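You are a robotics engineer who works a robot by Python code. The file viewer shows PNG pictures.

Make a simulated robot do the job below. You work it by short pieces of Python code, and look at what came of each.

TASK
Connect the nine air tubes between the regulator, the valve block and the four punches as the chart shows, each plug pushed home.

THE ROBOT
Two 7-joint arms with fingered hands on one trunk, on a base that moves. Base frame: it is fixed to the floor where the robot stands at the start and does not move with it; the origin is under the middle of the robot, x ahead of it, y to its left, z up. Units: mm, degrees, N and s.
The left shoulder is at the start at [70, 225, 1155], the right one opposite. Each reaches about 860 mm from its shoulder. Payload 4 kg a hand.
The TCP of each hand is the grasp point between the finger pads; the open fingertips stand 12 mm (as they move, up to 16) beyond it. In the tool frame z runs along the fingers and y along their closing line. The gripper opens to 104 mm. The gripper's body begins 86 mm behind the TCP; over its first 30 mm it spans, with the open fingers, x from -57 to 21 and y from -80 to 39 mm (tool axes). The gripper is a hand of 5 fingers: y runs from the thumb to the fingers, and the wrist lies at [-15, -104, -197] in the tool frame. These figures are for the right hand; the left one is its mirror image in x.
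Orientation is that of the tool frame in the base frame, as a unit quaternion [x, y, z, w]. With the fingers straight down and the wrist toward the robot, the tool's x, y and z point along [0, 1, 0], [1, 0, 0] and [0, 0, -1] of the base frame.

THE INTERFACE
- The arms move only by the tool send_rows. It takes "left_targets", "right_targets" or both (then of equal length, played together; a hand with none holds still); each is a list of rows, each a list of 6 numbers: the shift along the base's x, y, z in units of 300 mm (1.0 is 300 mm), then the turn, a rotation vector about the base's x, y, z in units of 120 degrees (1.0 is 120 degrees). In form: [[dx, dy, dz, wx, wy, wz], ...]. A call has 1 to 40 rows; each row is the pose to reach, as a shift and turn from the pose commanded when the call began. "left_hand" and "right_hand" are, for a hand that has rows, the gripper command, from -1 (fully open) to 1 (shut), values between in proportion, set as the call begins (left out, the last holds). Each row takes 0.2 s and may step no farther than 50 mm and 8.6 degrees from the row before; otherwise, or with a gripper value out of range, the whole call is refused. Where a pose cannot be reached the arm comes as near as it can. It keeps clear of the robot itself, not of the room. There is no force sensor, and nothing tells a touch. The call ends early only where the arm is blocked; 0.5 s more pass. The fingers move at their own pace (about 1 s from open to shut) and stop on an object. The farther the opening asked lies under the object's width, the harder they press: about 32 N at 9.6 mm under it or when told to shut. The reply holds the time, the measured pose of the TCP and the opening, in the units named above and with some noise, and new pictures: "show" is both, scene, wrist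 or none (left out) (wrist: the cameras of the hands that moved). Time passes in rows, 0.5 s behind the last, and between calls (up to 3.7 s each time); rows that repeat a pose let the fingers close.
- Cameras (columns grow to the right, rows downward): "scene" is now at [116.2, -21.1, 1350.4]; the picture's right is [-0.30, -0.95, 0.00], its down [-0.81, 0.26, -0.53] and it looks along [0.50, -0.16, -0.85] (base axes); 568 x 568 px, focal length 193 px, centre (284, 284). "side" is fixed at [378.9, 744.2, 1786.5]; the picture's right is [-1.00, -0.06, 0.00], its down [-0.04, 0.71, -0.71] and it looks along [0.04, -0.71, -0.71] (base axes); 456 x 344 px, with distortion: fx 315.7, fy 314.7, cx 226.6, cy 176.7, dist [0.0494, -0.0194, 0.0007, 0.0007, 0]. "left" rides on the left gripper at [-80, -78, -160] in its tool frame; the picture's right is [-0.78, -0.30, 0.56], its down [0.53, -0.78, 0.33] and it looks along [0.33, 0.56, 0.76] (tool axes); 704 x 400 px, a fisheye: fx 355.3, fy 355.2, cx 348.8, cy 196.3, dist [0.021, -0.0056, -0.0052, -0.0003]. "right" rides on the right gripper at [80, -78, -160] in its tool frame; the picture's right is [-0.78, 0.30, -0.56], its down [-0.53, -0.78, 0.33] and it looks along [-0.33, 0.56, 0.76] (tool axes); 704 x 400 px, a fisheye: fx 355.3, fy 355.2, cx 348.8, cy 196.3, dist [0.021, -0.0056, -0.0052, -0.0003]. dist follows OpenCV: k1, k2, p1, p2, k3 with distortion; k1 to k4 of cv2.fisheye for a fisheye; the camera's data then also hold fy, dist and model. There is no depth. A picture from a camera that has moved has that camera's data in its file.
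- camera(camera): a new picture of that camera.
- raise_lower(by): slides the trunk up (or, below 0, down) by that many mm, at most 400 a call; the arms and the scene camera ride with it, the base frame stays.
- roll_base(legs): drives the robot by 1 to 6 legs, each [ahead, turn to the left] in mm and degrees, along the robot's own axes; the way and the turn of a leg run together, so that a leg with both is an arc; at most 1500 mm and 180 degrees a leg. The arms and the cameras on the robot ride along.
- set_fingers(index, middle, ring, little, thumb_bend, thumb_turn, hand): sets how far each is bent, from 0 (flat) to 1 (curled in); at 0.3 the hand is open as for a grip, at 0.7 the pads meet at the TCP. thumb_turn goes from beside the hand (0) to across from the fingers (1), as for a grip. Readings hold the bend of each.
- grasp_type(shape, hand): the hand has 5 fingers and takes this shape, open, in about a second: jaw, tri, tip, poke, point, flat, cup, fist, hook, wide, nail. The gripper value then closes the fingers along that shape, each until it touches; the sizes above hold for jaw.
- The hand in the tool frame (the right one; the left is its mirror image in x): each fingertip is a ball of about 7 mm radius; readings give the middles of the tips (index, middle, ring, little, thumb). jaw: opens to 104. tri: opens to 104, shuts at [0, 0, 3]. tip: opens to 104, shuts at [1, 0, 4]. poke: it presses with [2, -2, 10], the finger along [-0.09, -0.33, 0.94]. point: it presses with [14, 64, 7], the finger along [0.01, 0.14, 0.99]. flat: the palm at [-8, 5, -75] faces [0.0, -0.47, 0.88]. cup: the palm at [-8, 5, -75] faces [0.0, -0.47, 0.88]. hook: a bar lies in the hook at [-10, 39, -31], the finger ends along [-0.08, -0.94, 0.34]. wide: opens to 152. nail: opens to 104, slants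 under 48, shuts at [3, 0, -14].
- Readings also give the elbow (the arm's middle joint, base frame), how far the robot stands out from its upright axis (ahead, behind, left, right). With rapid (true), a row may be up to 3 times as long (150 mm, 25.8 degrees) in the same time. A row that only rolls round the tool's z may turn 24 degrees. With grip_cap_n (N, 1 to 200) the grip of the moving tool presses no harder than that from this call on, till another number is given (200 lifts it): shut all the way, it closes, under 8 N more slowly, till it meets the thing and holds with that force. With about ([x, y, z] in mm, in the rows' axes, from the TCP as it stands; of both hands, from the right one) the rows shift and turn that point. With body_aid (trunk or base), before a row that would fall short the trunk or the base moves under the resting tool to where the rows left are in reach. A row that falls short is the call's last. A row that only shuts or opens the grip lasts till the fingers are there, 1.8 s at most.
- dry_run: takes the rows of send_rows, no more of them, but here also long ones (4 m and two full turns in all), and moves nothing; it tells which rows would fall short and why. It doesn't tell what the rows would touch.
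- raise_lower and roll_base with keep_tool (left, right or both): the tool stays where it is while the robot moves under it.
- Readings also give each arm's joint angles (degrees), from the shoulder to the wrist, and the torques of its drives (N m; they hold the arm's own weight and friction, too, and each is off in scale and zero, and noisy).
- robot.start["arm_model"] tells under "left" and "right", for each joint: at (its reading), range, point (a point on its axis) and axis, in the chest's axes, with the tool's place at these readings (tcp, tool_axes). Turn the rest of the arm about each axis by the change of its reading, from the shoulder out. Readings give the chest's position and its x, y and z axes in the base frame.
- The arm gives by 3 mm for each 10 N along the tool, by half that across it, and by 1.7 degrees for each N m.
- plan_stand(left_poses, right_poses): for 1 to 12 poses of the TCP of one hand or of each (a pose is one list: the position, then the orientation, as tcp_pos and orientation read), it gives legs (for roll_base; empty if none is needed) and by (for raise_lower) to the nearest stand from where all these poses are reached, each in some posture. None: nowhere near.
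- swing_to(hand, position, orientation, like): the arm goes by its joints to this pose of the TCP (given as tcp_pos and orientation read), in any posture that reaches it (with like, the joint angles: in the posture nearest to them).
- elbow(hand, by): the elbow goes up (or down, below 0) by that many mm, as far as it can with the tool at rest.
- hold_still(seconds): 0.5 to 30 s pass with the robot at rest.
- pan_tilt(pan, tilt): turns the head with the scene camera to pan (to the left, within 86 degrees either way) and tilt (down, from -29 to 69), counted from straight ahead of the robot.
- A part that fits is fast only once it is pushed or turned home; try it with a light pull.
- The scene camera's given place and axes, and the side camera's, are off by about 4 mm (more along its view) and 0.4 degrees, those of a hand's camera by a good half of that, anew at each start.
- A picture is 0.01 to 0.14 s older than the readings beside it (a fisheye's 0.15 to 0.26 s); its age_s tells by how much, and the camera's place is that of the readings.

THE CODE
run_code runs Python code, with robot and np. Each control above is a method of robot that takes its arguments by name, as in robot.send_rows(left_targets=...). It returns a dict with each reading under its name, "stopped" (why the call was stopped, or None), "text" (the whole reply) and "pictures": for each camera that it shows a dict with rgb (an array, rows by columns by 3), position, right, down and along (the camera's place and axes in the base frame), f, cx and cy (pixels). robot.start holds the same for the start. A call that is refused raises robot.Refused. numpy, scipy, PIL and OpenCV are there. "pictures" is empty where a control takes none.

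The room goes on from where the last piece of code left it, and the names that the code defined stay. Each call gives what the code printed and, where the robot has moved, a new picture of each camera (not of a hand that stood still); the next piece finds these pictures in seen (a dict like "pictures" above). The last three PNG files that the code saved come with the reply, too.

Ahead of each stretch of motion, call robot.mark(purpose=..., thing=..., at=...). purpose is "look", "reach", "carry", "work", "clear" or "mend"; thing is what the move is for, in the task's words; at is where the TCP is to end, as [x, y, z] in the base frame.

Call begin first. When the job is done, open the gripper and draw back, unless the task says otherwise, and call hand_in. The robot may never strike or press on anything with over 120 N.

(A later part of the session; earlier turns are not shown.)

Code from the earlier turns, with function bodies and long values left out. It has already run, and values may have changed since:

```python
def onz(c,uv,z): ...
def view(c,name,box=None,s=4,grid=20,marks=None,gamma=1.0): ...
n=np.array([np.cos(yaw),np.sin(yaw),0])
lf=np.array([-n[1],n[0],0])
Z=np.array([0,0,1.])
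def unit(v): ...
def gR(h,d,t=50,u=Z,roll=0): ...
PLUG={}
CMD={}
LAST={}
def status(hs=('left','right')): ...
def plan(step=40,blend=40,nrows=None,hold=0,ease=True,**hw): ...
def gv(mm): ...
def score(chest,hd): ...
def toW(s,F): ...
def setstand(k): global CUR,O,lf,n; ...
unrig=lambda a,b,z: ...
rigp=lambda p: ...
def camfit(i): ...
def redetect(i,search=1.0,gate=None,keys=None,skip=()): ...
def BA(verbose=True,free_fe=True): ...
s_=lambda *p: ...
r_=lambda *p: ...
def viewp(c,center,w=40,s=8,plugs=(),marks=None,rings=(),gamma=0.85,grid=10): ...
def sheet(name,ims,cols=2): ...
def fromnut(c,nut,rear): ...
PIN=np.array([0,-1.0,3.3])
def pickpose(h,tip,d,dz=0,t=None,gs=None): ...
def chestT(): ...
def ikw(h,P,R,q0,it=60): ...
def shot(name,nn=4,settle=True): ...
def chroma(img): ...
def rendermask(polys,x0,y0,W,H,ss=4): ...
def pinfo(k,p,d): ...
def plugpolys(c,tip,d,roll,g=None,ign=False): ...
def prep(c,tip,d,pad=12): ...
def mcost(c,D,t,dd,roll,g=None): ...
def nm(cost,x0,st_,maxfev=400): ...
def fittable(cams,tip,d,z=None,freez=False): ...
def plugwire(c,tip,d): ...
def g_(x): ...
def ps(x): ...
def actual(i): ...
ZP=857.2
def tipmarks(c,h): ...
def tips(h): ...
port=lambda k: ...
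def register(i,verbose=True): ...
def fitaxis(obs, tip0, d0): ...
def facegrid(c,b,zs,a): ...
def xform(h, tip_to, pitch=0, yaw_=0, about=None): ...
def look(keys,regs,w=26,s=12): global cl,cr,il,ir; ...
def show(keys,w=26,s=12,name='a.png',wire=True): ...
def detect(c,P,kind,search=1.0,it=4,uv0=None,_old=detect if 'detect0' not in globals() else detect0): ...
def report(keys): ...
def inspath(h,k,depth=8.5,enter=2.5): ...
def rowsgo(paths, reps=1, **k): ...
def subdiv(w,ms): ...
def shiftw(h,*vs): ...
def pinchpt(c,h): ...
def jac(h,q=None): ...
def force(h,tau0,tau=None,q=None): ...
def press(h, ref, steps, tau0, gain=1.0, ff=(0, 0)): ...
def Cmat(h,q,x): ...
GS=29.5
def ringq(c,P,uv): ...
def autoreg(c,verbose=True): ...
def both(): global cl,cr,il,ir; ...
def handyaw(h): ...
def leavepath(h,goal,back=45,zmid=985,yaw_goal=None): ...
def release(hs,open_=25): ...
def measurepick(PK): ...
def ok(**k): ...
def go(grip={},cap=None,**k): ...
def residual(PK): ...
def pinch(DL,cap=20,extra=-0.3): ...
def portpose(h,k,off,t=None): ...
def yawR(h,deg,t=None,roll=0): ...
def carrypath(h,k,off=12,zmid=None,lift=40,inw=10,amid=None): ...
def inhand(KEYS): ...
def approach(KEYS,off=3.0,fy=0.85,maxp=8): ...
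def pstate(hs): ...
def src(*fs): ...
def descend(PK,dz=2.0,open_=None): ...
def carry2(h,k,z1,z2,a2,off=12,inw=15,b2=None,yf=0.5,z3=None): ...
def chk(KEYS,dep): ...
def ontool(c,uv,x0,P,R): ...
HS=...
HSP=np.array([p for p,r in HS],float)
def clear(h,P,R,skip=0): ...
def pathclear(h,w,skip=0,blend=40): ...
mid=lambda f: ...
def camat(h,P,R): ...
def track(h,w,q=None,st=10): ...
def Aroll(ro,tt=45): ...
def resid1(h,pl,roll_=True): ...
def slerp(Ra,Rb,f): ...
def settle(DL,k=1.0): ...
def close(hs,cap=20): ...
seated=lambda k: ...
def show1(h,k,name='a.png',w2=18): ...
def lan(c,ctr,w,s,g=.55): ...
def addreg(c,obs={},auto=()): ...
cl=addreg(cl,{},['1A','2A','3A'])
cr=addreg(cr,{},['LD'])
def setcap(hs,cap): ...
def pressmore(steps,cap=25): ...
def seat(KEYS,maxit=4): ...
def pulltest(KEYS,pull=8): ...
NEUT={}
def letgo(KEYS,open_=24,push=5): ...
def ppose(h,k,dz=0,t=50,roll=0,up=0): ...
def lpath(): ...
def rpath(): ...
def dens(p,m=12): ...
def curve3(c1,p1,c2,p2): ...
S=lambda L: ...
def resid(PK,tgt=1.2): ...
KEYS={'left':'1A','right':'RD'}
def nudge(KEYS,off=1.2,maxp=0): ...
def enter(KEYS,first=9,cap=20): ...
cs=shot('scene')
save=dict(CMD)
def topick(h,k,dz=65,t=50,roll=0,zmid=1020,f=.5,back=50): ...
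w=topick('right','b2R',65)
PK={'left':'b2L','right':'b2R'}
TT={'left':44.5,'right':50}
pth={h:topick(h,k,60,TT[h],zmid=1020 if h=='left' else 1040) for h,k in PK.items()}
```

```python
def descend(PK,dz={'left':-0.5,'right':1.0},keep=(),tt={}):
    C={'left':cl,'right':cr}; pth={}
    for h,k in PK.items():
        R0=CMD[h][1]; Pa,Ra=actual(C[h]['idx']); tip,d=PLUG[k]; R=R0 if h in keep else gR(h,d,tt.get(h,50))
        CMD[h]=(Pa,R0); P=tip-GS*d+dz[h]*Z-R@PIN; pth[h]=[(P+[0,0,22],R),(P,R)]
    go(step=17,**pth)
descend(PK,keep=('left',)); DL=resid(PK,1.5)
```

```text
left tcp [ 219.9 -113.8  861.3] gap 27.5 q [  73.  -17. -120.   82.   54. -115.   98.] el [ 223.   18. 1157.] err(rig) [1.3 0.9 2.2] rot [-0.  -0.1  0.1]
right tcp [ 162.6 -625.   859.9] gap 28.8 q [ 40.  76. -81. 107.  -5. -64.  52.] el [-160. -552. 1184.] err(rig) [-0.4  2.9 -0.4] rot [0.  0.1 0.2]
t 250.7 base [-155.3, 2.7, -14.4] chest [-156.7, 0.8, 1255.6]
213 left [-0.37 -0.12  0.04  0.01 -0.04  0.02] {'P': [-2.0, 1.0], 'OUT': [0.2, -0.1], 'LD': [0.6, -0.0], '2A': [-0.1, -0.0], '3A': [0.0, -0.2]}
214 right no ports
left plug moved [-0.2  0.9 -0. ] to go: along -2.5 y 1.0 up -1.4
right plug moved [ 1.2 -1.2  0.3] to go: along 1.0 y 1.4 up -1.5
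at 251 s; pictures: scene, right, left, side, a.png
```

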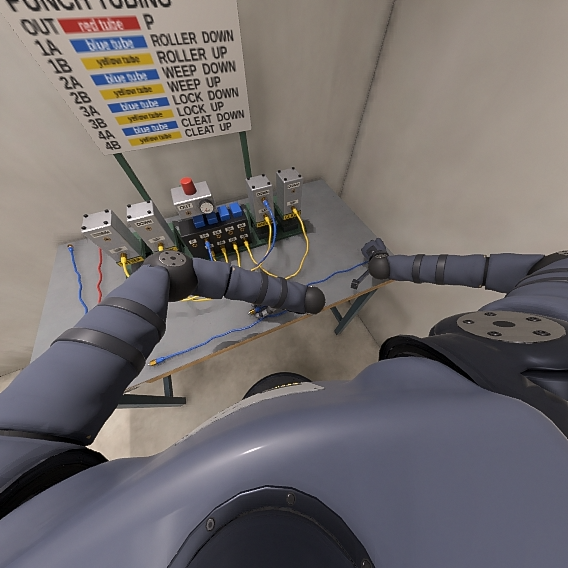

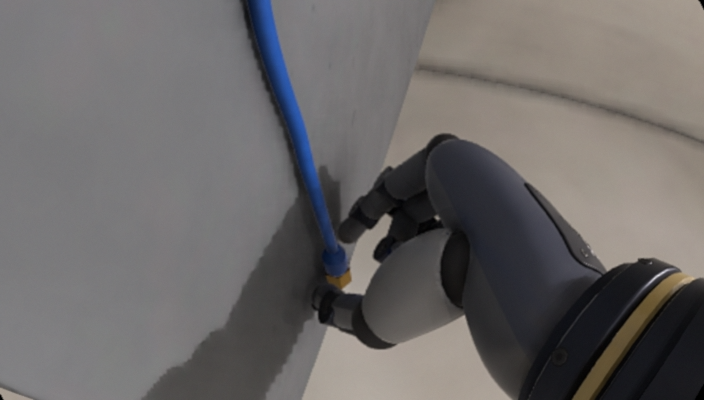

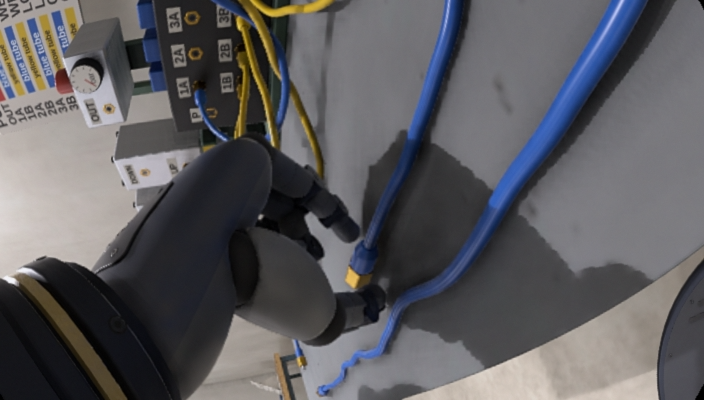

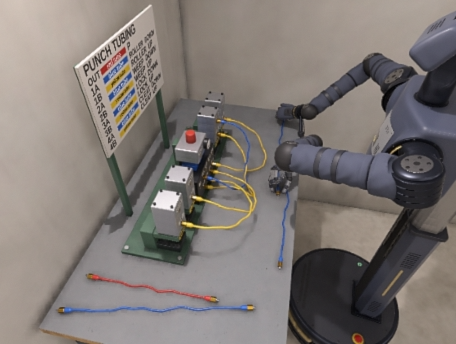

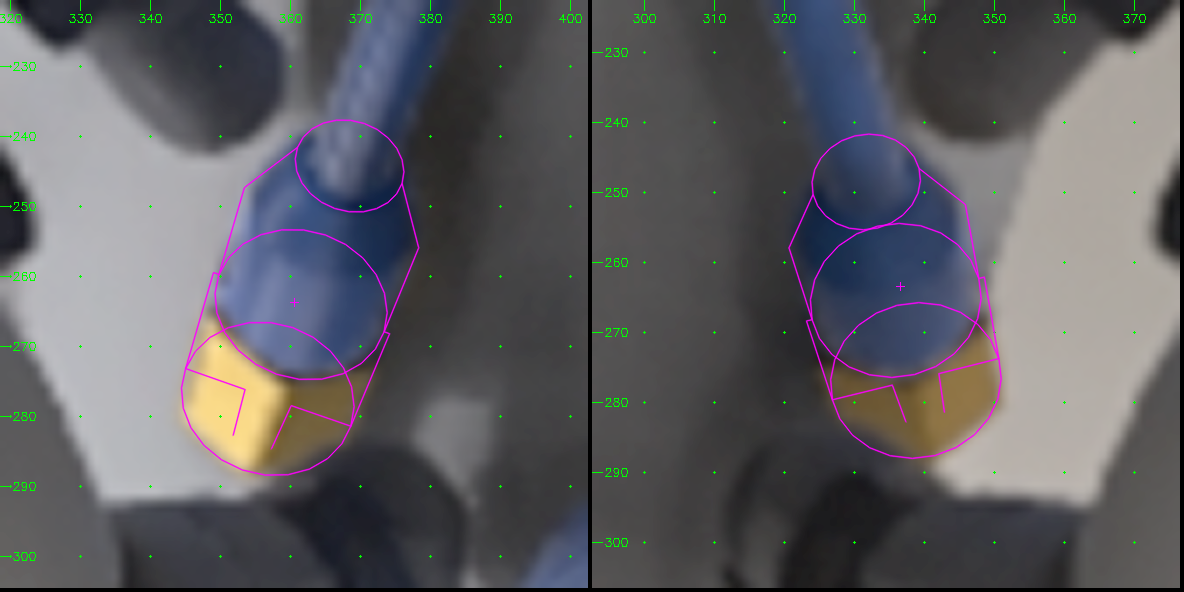

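```python
settle({'left':DL['left']*[1,1,0],'right':DL['right']*[1,1,0]})
close(['left','right'],cap=15)
KEYS={'left':'4A','right':'CD'}
def carry3(h,k,z1,a2,b2,z2,y2,t2=46,inw=12,off=12,z3=None,y1=None,ti=43):
    P,R=CMD[h]; Pe,Re=portpose(h,k,off,ti); dnow=unit(R[:,2]*[1,1,0]); P1=P-inw*dnow; P1[2]=z1; P3=Pe-36*n; P3[2]=z3 or Pe[2]+10
    return [(P1,R if y1 is None else yawR(h,y1,t2)),(unrig(a2,b2,z2),yawR(h,y2,t2)),(P3,Re),(Pe,Re)]
pth={'left':carry3('left','4A',925,320,-110,1030,45,44,inw=3,z3=992,y1=84,ti=41),'right':carry3('right','CD',940,335,-470,1060,-48,inw=30,y1=-82)}
for h in pth: print(h,ok(step=28,**{h:pth[h]}),pathclear(h,pth[h],2))
print(ok(step=28,**pth))
```

```text
left tcp [ 219.4 -116.6  861.6] gap 27.5 q [  73.  -17. -120.   82.   54. -115.   98.] el [ 223.   17. 1155.] err(rig) [0.1 0.5 2.5] rot [-0.1 -0.2  0.1]
right tcp [ 161.5 -626.6  860.7] gap 27.4 q [ 40.  76. -81. 106.  -5. -63.  52.] el [-160. -552. 1184.] err(rig) [-2.6  2.1  0.4] rot [0.  0.2 0.4]
t 251.4 base [-155.3, 2.7, -14.4] chest [-156.8, 1.0, 1255.6]
left tcp [ 219.2 -116.8  861.8] gap 8.6 q [  73.  -17. -120.   82.   54. -115.   98.] el [ 223.   17. 1156.] err(rig) [-0.1  0.3  2.7] rot [-0.1 -0.2  0.1]
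right tcp [ 161.8 -627.9  861.6] gap 9.8 q [ 40.  76. -81. 106.  -5. -63.  52.] el [-160. -554. 1180.] err(rig) [-2.1  0.8  1.3] rot [ 0.2 -0.   0.3]
t 253.1 base [-155.3, 2.7, -14.4] chest [-156.9, 1.0, 1255.6]
left [[-0.8, 10.8, 4.0], [0.0, -12.9, 3.7]] [-1.2 24.2  1.7]
right [[1.6, 9.4, 4.0], [-0.4, -13.0, 2.8]] [ 1.7 22.2  1.1]
left (True, 'every row is in reach') ((6.5, 'table', (3, 32, -12)), 0.0)
right (True, 'every row is in reach') ((6.7, 'table', (3, 32, -12)), 0.0)
(True, 'every row is in reach')
at 253 s; pictures: scene, right, left, side, a.png
```

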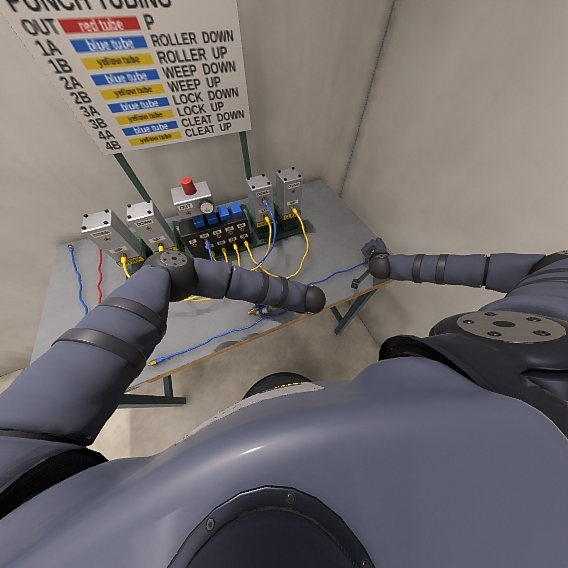

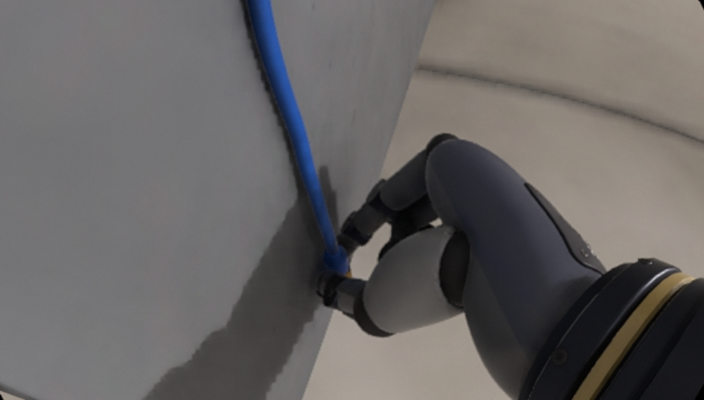

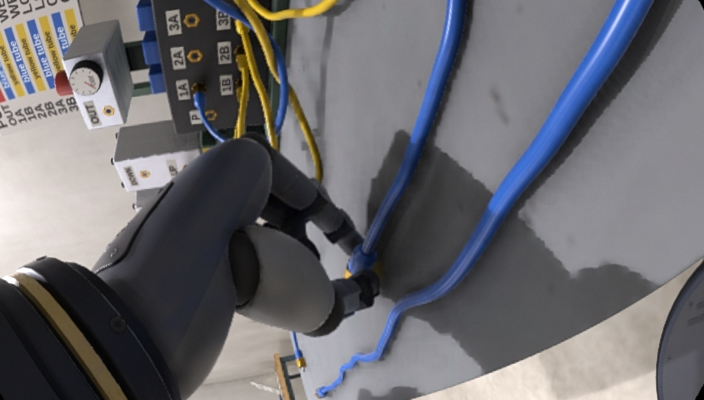

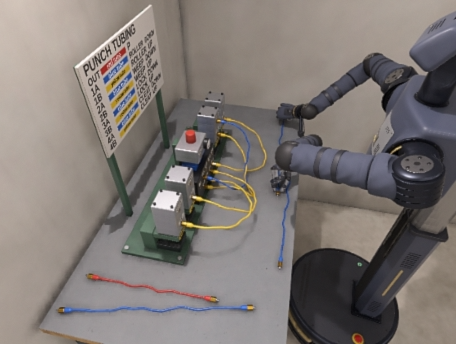

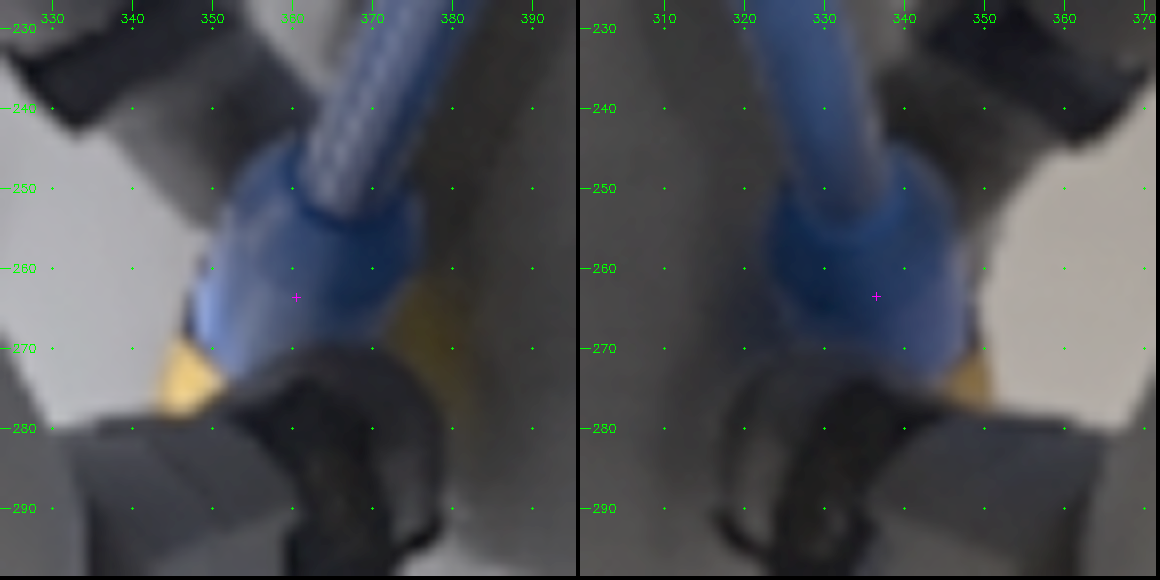

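```python
def span(pth,**k):
    a=plan(**pth,**k); return np.round([np.linalg.norm(CMD['left'][0]+300*np.array(l[:3])-CMD['right'][0]-300*np.array(r[:3])) for l,r in zip(a['left_targets'],a['right_targets'])])
print(np.linalg.norm(CMD['left'][0]-CMD['right'][0]).round(),span(pth,step=28))
assert span(pth,step=28).max()<=np.linalg.norm(CMD['left'][0]-CMD['right'][0])+2
robot.mark(purpose='carry',thing='blue tube to 4A and CLEAT DOWN',at=pth['left'][-1][0].round().tolist())
go(step=28,**pth); print(LAST['left_fingertips'][::4],LAST['right_fingertips'][::4]); inhand(KEYS)
```

```text
515.0 [511. 502. 491. 477. 462. 445. 428. 411. 395. 378. 362. 345. 329. 314. 298. 282. 267. 252. 237. 224. 218. 222. 224.]
left tcp [ 445.1 -204.6  952.1] gap 4.4 q [  89.   16. -115.   87.   34.  -26.   15.] el [ 297.  198. 1241.] err(rig) [-0.3  0.7  2.5] rot [-0.5  0.3  0.1]
right tcp [ 415.  -401.  1050.5] gap 7.0 q [ 67.  56. -64.  87. 106. -48. -94.] el [ -29. -538. 1181.] err(rig) [0.6 2.7 1. ] rot [0.  0.3 0.5]
t 258.2 base [-155.3, 2.7, -14.4] chest [-155.7, 1.5, 1255.1]
[[-0.9, 10.3, 3.7], [0.1, -9.9, 3.5]] [[0.9, 9.2, 3.7], [0.2, -10.1, 3.1]]
217 left [ 0.05 -0.71  0.29 -0.12 -0.    0.01] {'3A': [0.0, -0.0]}
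218 right no ports
left 4A tip-port [-12.4   0.7  -1.9] yaw 0.0 pitch -1.0 pinch-axis [-30.4   0.7  -1.6]
right CD tip-port [-10.7   3.9  -1.5] yaw -0.0 pitch 1.0 pinch-axis [-28.7   3.9  -1.8]
at 258 s; pictures: scene, right, left, side, a.png
```

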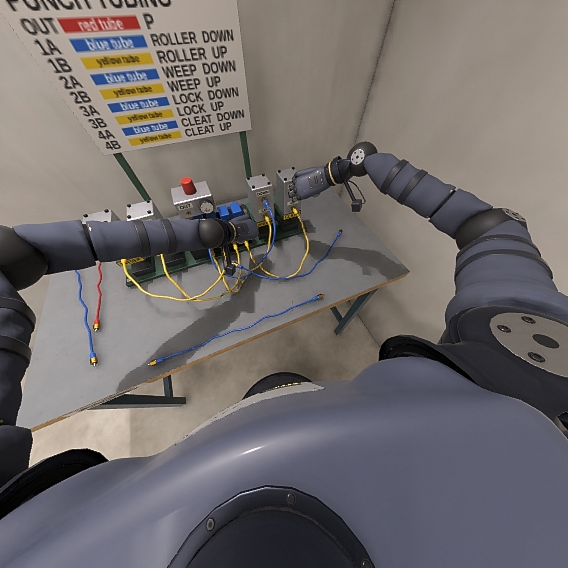

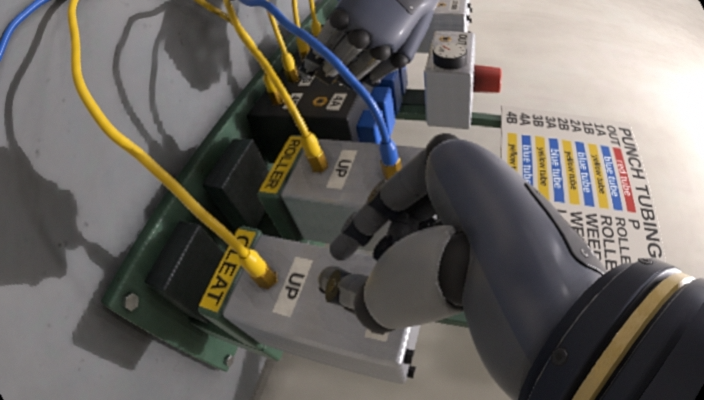

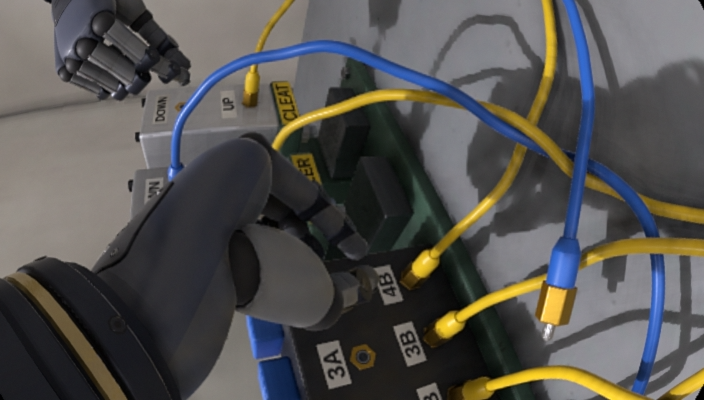

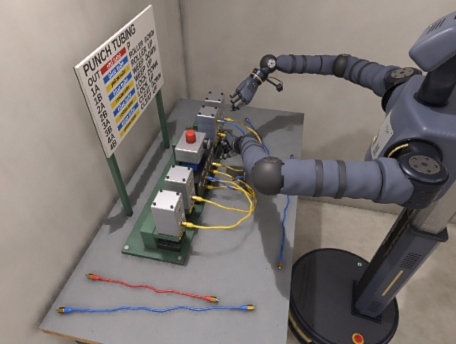

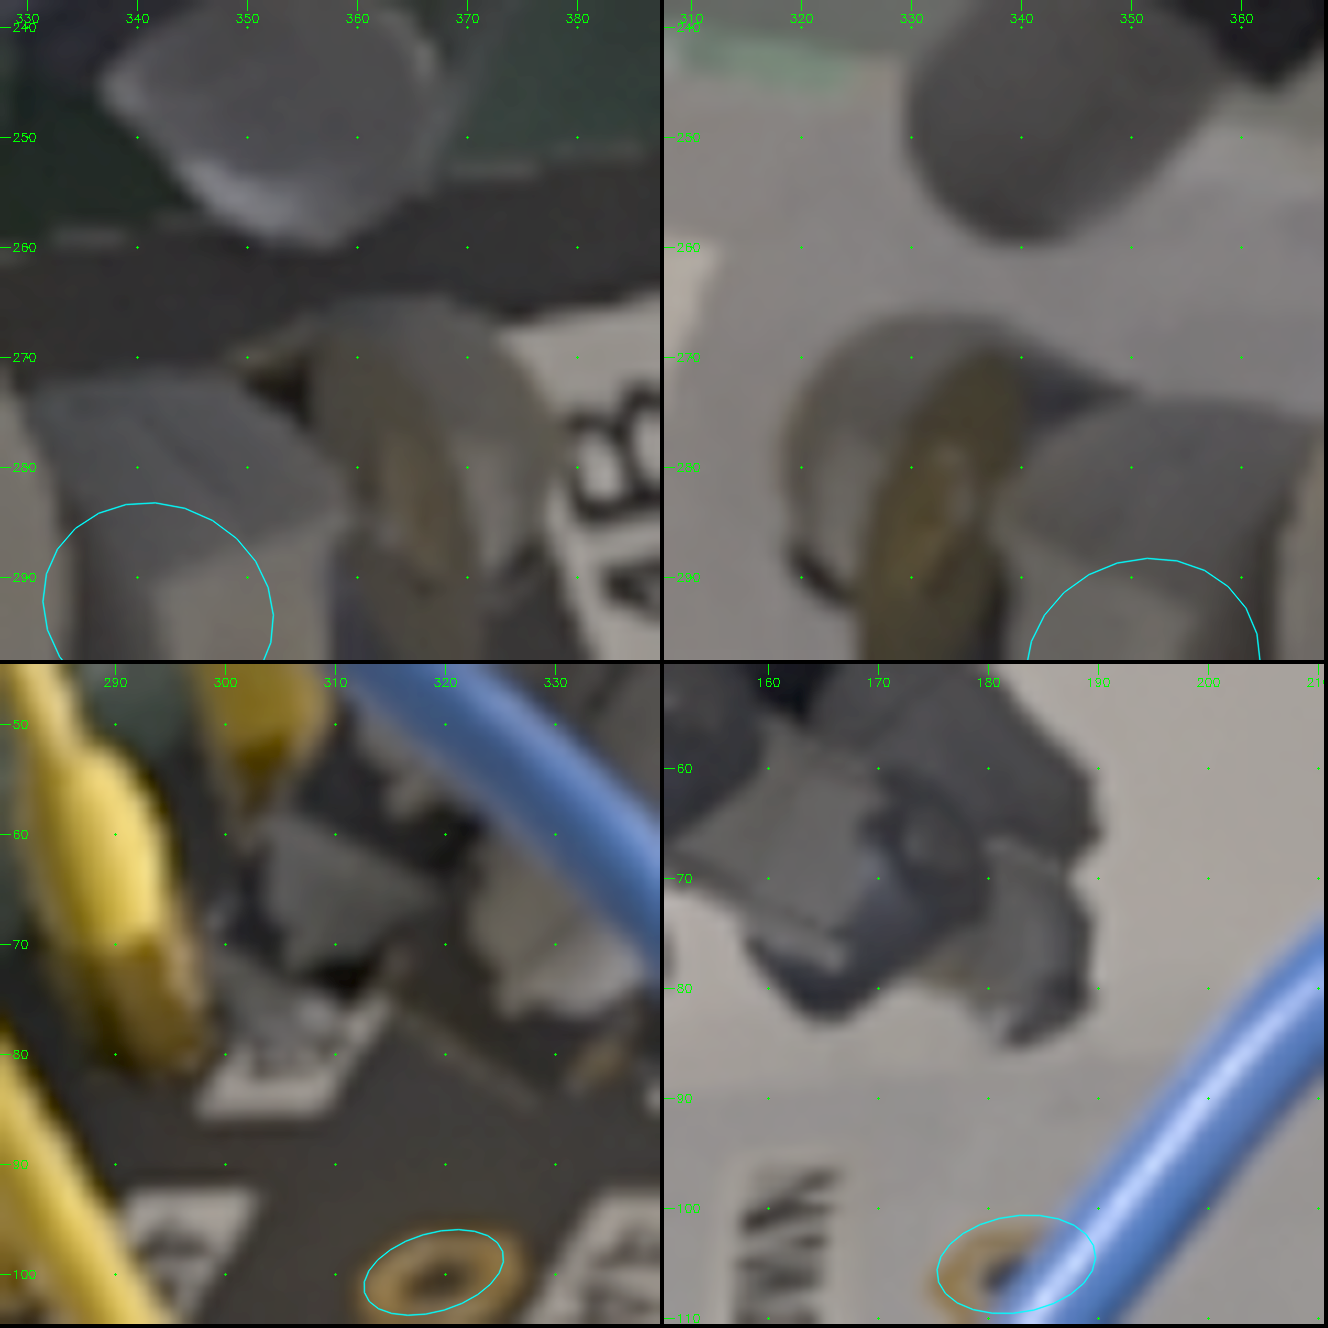

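```python
cs=shot('scene'); cd=shot('side')
sheet('a.png',[viewp(cl,(558,290),65,5,gamma=.8),viewp(cs,(336,238),16,20,gamma=.8)],2)
sheet('b.png',[view(cs,None,(180,190,370,330),5,grid=20),view(cd,None,(200,105,300,245),5,grid=20)],2)
```

```text
at 258 s; pictures: a.png, b.png
```

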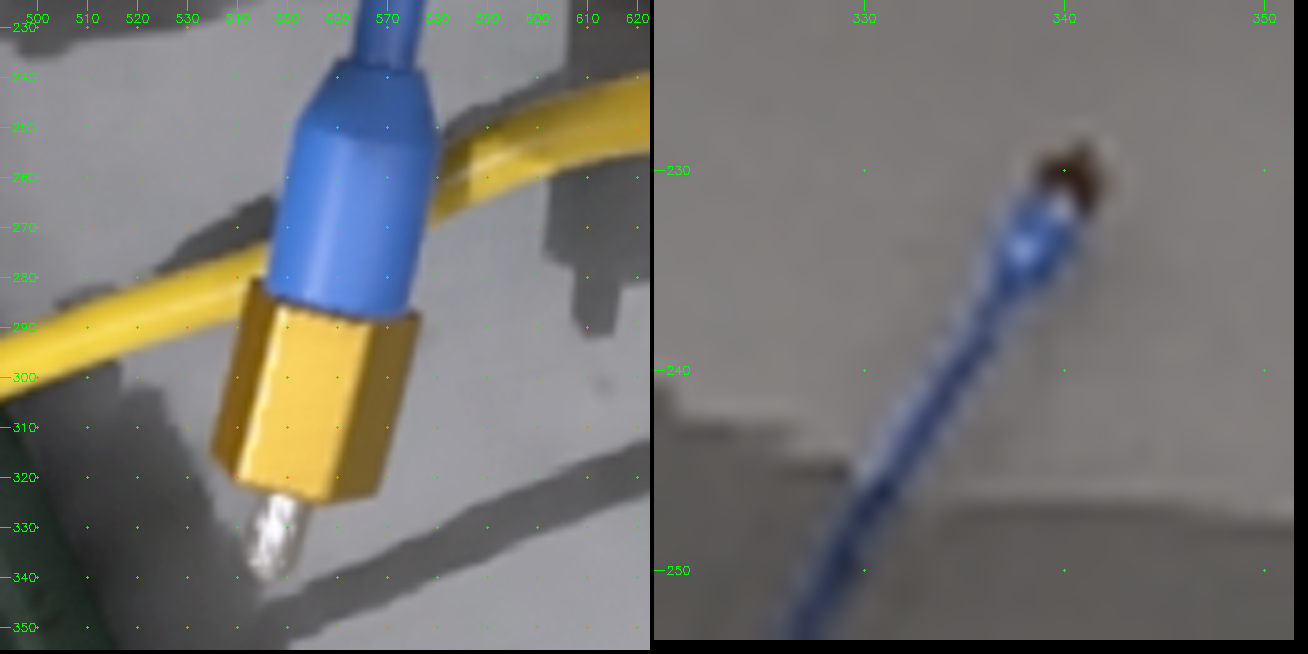

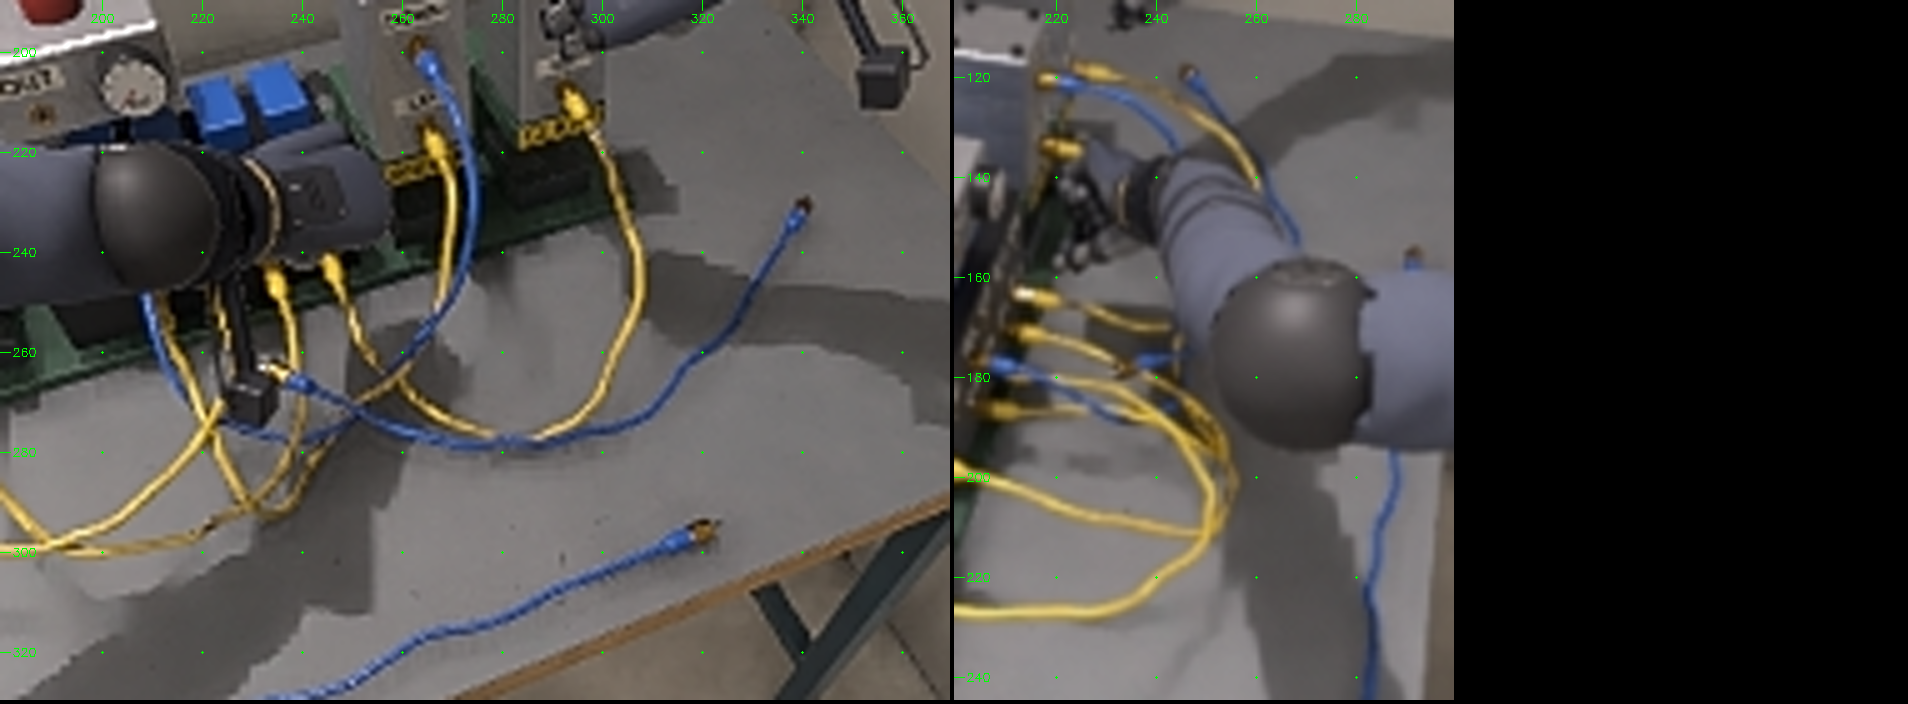

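```python
cl=addreg(cl,{},['3A'])
pL=fitaxis([(cl,45,(569.3,237.5),.8),(cl,24.7,(560,285),.8),(cl,8.5,(551.3,319.5),1),(cl,0,(546,340),1.5),(cs,45,(242.6,267),.6),(cs,24.7,(237,264.6),.6),(cs,0,(231,262.5),.8)],unrig(420,-65,895),unit(.6*n+.8*lf)); pinfo('b2L',*pL); PLUG['b2L']=pL
q=onz(cs,[(340.3,230.6),(336.7,236.7)],ZP); d=unit(q[0]-q[1]); PLUG['b2R']=(q[0]+16.6*d,d); pinfo('b2R',*PLUG['b2R']); print(np.linalg.norm(q[0]-q[1]))
b1s=[((x+.5)/5-.5+180,(y+.5)/5-.5+190) for x,y in [(432,70),(455,115),(472,175),(474,235),(460,285),(430,330),(400,370),(360,405),(320,435),(285,440),(240,428),(185,395),(155,340)]]
print(curve3(cl,[(178,130),(200,95),(240,65),(290,50),(335,47),(390,67),(450,93),(500,127),(545,152),(600,170),(635,205),(655,250)],cs,b1s))
b2s=[((x+.5)/5-.5+180,(y+.5)/5-.5+190) for x,y in [(312,387),(350,408),(410,432),(470,443),(530,442),(600,428),(650,412),(690,365),(735,320)]]
print(curve3(cl,[(572,215),(580,170),(587,110),(583,55),(571,5)],cs,b2s))
sheet('a.png',[viewp(cl,(558,290),65,4,[pL],gamma=.8),viewp(cs,(237,265),13,20,[pL],gamma=.8),viewp(cs,(338,234),13,20,[PLUG['b2R']],gamma=.8)],3)
for t,ro in ((50,0),(45,0),(45,15),(40,15),(40,30)):
    P,R=ppose('left','b2L',0,t,ro); print(t,ro,clear('left',P,R),[ (HS[i][0],rigp(P+R@(HSP[i]*[-1,1,1])).round().tolist()) for i in (3,4,6,16,17,19,21)])
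```

```text
217 left [ 0.05 -0.74  0.3  -0.12 -0.01  0.01] {'3A': [0.0, -0.1]}
res [-0.   0.1 -0.  -0.5 -0.1  1.1  0.2 -0.9 -0.2  0.1  0.4  0.4 -0.1 -0.5]
b2L [424.1 -54.9 900.9] yaw 47.2 pitch 12.9
b2R [ 451.8 -552.2  857.2] yaw -53.2 pitch 0.0
42.38015644211691
[[[454.0, -226.0, 1044.0], [288.0, -33.0, 1018.0]], [[429.0, -225.0, 1029.0], [289.0, -31.0, 1020.0]], [[407.0, -221.0, 1007.0], [290.0, -30.0, 1023.0]], [[394.0, -213.0, 983.0], [291.0, -27.0, 1028.0]], [[386.0, -202.0, 964.0], [290.0, -25.0, 1033.0]], [[386.0, -188.0, 940.0], [288.0, -24.0, 1040.0]], [[389.0, -172.0, 912.0], [283.0, -22.0, 1053.0]], [[399.0, -159.0, 880.0], [274.0, -18.0, 1072.0]], [[396.0, -137.0, 865.0], [267.0, -19.0, 1091.0]], [[369.0, -102.0, 882.0]], [[371.0, -84.0, 868.0]], [[375.0, -63.0, 865.0]]]
[[[375.0, -88.0, 911.0], [-1814.0, 958.0, 4483.0]], [[359.0, -95.0, 917.0], [687.0, -346.0, 251.0]], [[347.0, -112.0, 906.0], [384.0, -165.0, 796.0]], [[329.0, -115.0, 923.0], [342.0, -150.0, 864.0]], [[314.0, -101.0, 959.0], [324.0, -160.0, 879.0]]]
50 0 (23.6, 'table', (80, -78, -160)) [((3, 47, -30), [419.0, -131.0, 907.0]), ((6, 45, -62), [397.0, -152.0, 919.0]), ((0, -36, -55), [344.0, -90.0, 921.0]), ((5, 20, -95), [359.0, -156.0, 935.0]), ((5, -20, -120), [315.0, -145.0, 946.0]), ((-15, -55, -150), [277.0, -134.0, 978.0]), ((80, -78, -160), [225.0, -157.0, 898.0])]
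45 0 (36.5, 'table', (0, -20, 3)) [((3, 47, -30), [420.0, -131.0, 909.0]), ((6, 45, -62), [399.0, -150.0, 924.0]), ((0, -36, -55), [345.0, -89.0, 925.0]), ((5, 20, -95), [362.0, -153.0, 942.0]), ((5, -20, -120), [318.0, -142.0, 956.0]), ((-15, -55, -150), [282.0, -129.0, 989.0]), ((80, -78, -160), [225.0, -156.0, 913.0])]
45 15 (31.2, 'table', (0, 20, 3)) [((3, 47, -30), [424.0, -131.0, 897.0]), ((6, 45, -62), [407.0, -154.0, 911.0]), ((0, -36, -55), [353.0, -98.0, 933.0]), ((5, 20, -95), [375.0, -163.0, 935.0]), ((5, -20, -120), [334.0, -157.0, 958.0]), ((-15, -55, -150), [305.0, -153.0, 998.0]), ((80, -78, -160), [236.0, -172.0, 931.0])]
40 15 (31.2, 'table', (0, 20, 3)) [((3, 47, -30), [426.0, -130.0, 899.0]), ((6, 45, -62), [410.0, -153.0, 916.0]), ((0, -36, -55), [356.0, -96.0, 937.0]), ((5, 20, -95), [379.0, -161.0, 942.0]), ((5, -20, -120), [339.0, -154.0, 967.0]), ((-15, -55, -150), [312.0, -148.0, 1008.0]), ((80, -78, -160), [240.0, -172.0, 946.0])]
40 30 (24.8, 'table', (3, 32, -12)) [((3, 47, -30), [429.0, -129.0, 886.0]), ((6, 45, -62), [417.0, -155.0, 901.0]), ((0, -36, -55), [365.0, -107.0, 941.0]), ((5, 20, -95), [392.0, -169.0, 930.0]), ((5, -20, -120), [358.0, -170.0, 962.0]), ((-15, -55, -150), [339.0, -172.0, 1009.0]), ((80, -78, -160), [257.0, -191.0, 957.0])]
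at 258 s; pictures: a.png
```

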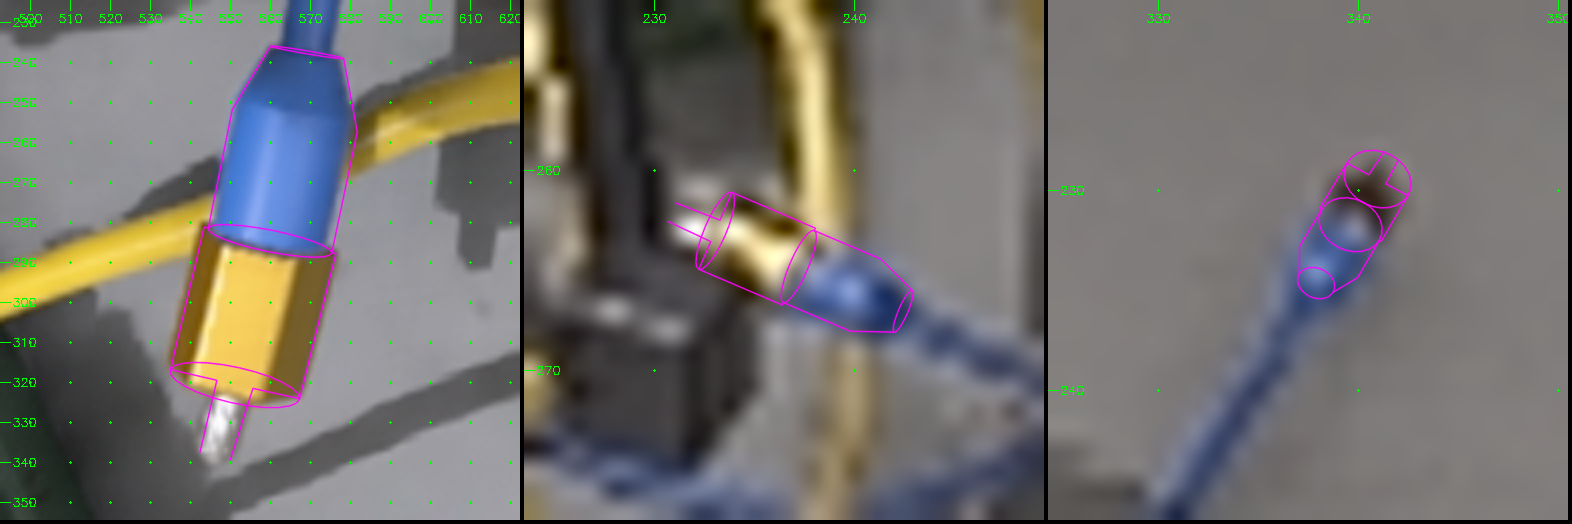

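```python
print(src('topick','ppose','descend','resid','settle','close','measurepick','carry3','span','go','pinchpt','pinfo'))
print(status())
```

```text
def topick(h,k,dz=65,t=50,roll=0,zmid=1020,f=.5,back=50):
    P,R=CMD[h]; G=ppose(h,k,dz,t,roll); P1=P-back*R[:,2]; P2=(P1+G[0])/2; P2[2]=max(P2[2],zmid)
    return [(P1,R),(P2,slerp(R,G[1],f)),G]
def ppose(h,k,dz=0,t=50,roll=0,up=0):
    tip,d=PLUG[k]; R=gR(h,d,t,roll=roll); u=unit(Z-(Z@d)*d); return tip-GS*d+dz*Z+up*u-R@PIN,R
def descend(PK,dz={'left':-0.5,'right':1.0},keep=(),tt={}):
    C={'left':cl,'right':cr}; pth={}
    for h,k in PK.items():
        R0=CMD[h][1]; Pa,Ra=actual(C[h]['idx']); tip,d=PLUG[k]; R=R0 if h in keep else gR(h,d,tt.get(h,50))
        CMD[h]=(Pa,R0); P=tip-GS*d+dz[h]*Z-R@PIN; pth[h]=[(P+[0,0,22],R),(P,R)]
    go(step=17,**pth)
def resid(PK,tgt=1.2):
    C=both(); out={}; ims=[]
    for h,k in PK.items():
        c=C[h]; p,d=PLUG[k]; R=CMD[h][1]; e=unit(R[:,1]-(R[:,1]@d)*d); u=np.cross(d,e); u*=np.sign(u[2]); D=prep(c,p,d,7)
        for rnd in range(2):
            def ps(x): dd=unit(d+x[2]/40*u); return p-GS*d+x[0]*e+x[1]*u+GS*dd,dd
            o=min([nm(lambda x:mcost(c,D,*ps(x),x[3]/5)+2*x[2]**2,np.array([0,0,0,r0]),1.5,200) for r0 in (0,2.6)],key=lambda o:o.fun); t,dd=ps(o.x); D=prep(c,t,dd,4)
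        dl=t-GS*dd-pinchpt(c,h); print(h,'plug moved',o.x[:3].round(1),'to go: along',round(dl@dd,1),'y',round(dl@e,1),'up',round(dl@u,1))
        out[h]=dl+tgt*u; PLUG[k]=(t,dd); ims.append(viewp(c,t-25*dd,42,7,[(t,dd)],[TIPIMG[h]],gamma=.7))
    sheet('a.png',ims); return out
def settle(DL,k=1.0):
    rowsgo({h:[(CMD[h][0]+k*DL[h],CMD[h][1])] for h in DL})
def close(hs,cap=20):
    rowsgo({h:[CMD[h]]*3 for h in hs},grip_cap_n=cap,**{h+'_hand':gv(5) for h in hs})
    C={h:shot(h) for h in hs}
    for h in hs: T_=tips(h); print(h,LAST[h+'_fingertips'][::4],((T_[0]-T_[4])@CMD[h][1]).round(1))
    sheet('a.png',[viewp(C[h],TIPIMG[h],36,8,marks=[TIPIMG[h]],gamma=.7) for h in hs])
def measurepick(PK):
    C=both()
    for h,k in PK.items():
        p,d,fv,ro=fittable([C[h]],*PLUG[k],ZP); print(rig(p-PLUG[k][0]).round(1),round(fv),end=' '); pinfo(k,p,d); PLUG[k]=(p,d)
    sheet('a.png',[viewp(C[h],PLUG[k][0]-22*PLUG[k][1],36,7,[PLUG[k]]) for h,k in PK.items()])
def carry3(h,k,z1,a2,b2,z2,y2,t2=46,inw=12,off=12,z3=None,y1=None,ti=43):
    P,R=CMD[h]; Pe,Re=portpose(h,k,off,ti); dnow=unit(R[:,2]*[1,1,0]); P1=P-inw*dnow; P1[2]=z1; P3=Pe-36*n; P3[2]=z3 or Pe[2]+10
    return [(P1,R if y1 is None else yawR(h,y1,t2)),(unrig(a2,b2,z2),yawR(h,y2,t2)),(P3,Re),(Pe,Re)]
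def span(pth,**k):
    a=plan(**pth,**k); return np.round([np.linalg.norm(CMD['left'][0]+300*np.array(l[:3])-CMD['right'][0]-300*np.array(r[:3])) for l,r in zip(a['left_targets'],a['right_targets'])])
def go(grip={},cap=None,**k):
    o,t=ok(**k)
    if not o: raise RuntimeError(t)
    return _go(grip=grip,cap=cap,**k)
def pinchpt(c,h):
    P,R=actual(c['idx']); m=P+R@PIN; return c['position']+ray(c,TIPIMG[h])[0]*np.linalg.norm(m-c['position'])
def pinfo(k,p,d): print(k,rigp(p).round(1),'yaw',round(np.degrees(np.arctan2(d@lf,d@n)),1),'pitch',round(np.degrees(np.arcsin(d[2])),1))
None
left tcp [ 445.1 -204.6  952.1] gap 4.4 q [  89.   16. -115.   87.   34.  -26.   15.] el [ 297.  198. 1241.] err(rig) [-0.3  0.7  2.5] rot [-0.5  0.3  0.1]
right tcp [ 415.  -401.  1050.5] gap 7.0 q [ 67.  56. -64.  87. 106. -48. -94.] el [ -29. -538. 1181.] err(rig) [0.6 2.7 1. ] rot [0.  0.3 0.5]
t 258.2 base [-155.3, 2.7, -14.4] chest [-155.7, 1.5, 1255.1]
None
at 258 s; pictures: none, as the robot has not moved
```

```python
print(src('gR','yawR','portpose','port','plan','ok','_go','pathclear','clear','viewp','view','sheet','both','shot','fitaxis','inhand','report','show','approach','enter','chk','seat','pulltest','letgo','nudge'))
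cs=shot('scene'); cd=shot('side'); C=both()
from PIL import Image
Image.fromarray(cs['rgb']).resize((1136,1136),Image.LANCZOS).save('a.png')
Image.fromarray(np.vstack([C['left']['rgb'],C['right']['rgb']])).resize((1056,1200),Image.LANCZOS).save('b.png')
Image.fromarray(cd['rgb']).resize((1368,1032),Image.LANCZOS).save('c.png')
for k in PLUG: pinfo(k,*PLUG[k])
```

```text
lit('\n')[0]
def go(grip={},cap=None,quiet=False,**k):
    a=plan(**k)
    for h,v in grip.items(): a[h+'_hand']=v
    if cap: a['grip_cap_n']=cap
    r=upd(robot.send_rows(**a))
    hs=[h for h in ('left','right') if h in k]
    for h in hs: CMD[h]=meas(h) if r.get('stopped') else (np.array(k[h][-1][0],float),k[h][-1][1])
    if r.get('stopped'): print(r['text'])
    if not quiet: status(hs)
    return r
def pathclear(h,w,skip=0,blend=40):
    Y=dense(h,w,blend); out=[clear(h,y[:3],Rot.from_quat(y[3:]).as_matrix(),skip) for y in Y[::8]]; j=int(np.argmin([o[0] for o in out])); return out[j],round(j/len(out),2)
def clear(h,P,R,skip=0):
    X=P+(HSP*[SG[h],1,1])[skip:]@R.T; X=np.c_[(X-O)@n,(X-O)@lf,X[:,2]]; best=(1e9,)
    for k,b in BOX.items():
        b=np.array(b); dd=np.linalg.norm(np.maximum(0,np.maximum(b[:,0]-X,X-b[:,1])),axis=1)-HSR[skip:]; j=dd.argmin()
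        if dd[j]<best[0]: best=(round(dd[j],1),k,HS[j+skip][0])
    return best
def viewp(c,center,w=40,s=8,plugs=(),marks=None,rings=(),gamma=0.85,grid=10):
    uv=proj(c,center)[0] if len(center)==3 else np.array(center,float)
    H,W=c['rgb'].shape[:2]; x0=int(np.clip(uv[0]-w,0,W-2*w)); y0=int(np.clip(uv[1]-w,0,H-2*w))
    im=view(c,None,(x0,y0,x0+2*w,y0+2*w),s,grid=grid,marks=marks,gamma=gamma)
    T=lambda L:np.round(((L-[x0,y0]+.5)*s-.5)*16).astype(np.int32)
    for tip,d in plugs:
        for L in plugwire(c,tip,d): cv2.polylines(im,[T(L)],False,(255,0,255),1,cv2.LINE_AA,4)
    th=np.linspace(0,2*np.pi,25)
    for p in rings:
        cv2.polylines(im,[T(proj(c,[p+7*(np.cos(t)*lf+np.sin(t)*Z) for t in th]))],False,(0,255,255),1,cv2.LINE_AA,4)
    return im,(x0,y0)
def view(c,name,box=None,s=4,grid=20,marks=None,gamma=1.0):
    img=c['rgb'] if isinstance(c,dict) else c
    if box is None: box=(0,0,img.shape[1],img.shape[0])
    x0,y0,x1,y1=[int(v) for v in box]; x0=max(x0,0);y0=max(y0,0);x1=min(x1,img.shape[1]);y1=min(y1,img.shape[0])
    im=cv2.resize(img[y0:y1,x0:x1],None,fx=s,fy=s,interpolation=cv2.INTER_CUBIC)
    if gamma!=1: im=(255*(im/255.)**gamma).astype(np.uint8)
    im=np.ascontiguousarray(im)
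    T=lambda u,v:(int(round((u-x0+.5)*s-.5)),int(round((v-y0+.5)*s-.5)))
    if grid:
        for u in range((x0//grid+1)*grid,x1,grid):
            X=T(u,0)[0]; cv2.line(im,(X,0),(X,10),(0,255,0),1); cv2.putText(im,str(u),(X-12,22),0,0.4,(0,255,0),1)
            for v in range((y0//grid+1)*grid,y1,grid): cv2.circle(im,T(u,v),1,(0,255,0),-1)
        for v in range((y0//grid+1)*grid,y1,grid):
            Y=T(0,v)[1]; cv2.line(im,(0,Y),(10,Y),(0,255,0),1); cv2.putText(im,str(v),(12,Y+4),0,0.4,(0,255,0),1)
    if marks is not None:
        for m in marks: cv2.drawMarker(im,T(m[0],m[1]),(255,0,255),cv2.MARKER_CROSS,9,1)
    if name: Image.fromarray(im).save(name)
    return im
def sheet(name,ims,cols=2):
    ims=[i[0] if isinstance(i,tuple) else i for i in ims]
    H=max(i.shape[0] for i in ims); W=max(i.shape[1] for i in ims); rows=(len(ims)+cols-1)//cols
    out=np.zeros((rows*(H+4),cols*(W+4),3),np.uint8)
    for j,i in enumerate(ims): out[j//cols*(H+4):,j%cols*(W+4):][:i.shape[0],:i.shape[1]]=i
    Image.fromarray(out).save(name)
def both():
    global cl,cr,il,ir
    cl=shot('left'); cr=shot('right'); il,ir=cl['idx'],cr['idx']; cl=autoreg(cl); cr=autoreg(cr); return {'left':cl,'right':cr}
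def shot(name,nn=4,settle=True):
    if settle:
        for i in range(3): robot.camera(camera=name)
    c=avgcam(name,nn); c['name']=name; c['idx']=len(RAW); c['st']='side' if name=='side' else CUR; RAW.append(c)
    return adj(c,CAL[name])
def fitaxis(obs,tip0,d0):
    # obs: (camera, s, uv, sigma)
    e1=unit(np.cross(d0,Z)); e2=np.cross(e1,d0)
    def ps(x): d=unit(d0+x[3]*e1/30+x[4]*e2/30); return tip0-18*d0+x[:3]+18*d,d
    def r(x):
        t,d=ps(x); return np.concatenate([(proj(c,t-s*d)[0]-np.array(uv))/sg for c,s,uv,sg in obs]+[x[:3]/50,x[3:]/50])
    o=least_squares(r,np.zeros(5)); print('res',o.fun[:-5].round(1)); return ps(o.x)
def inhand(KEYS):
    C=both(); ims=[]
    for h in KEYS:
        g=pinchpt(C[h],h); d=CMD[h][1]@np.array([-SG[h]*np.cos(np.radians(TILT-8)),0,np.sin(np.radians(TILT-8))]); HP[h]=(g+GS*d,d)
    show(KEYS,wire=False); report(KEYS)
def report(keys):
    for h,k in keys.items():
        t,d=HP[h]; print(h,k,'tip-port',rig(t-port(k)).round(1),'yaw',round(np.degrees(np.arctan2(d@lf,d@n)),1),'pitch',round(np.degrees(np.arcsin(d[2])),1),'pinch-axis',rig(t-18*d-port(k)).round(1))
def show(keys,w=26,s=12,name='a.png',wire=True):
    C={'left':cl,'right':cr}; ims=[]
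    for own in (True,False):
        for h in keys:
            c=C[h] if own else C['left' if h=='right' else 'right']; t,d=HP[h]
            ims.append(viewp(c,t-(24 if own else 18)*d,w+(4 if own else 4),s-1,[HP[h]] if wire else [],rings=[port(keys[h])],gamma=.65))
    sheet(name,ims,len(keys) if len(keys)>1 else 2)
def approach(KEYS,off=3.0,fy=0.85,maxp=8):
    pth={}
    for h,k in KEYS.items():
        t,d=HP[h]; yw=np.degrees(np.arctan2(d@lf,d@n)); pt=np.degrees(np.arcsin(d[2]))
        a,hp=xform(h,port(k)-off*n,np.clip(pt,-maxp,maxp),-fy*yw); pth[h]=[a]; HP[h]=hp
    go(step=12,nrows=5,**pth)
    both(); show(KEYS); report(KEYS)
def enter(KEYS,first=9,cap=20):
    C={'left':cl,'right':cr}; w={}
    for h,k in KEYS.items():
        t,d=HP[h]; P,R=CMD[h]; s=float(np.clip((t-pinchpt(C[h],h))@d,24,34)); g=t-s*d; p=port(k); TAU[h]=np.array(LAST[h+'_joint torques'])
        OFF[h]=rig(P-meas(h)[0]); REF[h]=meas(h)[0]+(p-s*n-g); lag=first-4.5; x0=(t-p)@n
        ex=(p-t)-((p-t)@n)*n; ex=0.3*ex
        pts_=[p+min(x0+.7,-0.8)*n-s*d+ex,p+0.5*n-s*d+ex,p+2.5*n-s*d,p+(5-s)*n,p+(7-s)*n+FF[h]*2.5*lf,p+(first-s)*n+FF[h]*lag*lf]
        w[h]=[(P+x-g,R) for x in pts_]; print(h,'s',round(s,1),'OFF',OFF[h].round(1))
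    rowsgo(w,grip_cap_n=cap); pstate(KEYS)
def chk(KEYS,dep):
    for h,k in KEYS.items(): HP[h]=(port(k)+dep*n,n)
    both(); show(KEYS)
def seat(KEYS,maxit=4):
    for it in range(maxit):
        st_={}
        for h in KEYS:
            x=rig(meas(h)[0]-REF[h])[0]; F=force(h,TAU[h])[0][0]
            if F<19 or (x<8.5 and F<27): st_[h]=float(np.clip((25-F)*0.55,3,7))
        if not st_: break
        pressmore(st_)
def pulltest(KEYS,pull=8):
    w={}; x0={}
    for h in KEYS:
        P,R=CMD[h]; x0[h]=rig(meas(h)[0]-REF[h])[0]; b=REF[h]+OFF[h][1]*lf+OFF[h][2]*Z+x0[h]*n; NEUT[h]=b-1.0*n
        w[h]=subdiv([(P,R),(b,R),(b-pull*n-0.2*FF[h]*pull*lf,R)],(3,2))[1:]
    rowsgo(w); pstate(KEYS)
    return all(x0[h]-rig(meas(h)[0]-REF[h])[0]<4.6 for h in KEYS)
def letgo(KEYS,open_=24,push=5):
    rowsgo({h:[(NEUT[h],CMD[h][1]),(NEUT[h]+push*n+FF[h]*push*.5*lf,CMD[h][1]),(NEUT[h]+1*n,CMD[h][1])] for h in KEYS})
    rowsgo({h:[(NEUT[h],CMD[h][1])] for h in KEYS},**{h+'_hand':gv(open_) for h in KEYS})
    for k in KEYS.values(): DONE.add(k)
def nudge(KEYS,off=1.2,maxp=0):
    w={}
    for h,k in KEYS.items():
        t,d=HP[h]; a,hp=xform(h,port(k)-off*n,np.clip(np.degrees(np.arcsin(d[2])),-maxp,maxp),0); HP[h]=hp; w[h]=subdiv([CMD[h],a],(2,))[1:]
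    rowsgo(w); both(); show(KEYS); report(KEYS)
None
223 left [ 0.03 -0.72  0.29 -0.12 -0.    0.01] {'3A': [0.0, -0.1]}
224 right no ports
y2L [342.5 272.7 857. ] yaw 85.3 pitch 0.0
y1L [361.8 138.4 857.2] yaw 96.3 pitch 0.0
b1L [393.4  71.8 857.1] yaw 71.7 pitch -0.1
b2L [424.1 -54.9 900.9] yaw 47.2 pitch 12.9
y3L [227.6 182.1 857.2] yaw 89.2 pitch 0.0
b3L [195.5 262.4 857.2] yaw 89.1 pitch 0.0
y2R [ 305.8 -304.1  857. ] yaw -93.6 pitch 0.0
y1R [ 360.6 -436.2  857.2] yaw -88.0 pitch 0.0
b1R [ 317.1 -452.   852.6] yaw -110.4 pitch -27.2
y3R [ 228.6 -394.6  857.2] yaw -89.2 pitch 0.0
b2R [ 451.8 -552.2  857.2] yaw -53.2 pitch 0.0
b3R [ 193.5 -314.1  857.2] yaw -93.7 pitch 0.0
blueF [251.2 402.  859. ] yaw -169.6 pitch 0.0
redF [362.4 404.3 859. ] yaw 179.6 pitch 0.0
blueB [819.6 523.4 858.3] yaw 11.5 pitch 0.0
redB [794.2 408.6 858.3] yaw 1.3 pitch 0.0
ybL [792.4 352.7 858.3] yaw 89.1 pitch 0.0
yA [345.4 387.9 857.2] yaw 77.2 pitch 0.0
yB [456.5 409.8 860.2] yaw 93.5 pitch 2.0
at 258 s; pictures: a.png, b.png, c.png
```

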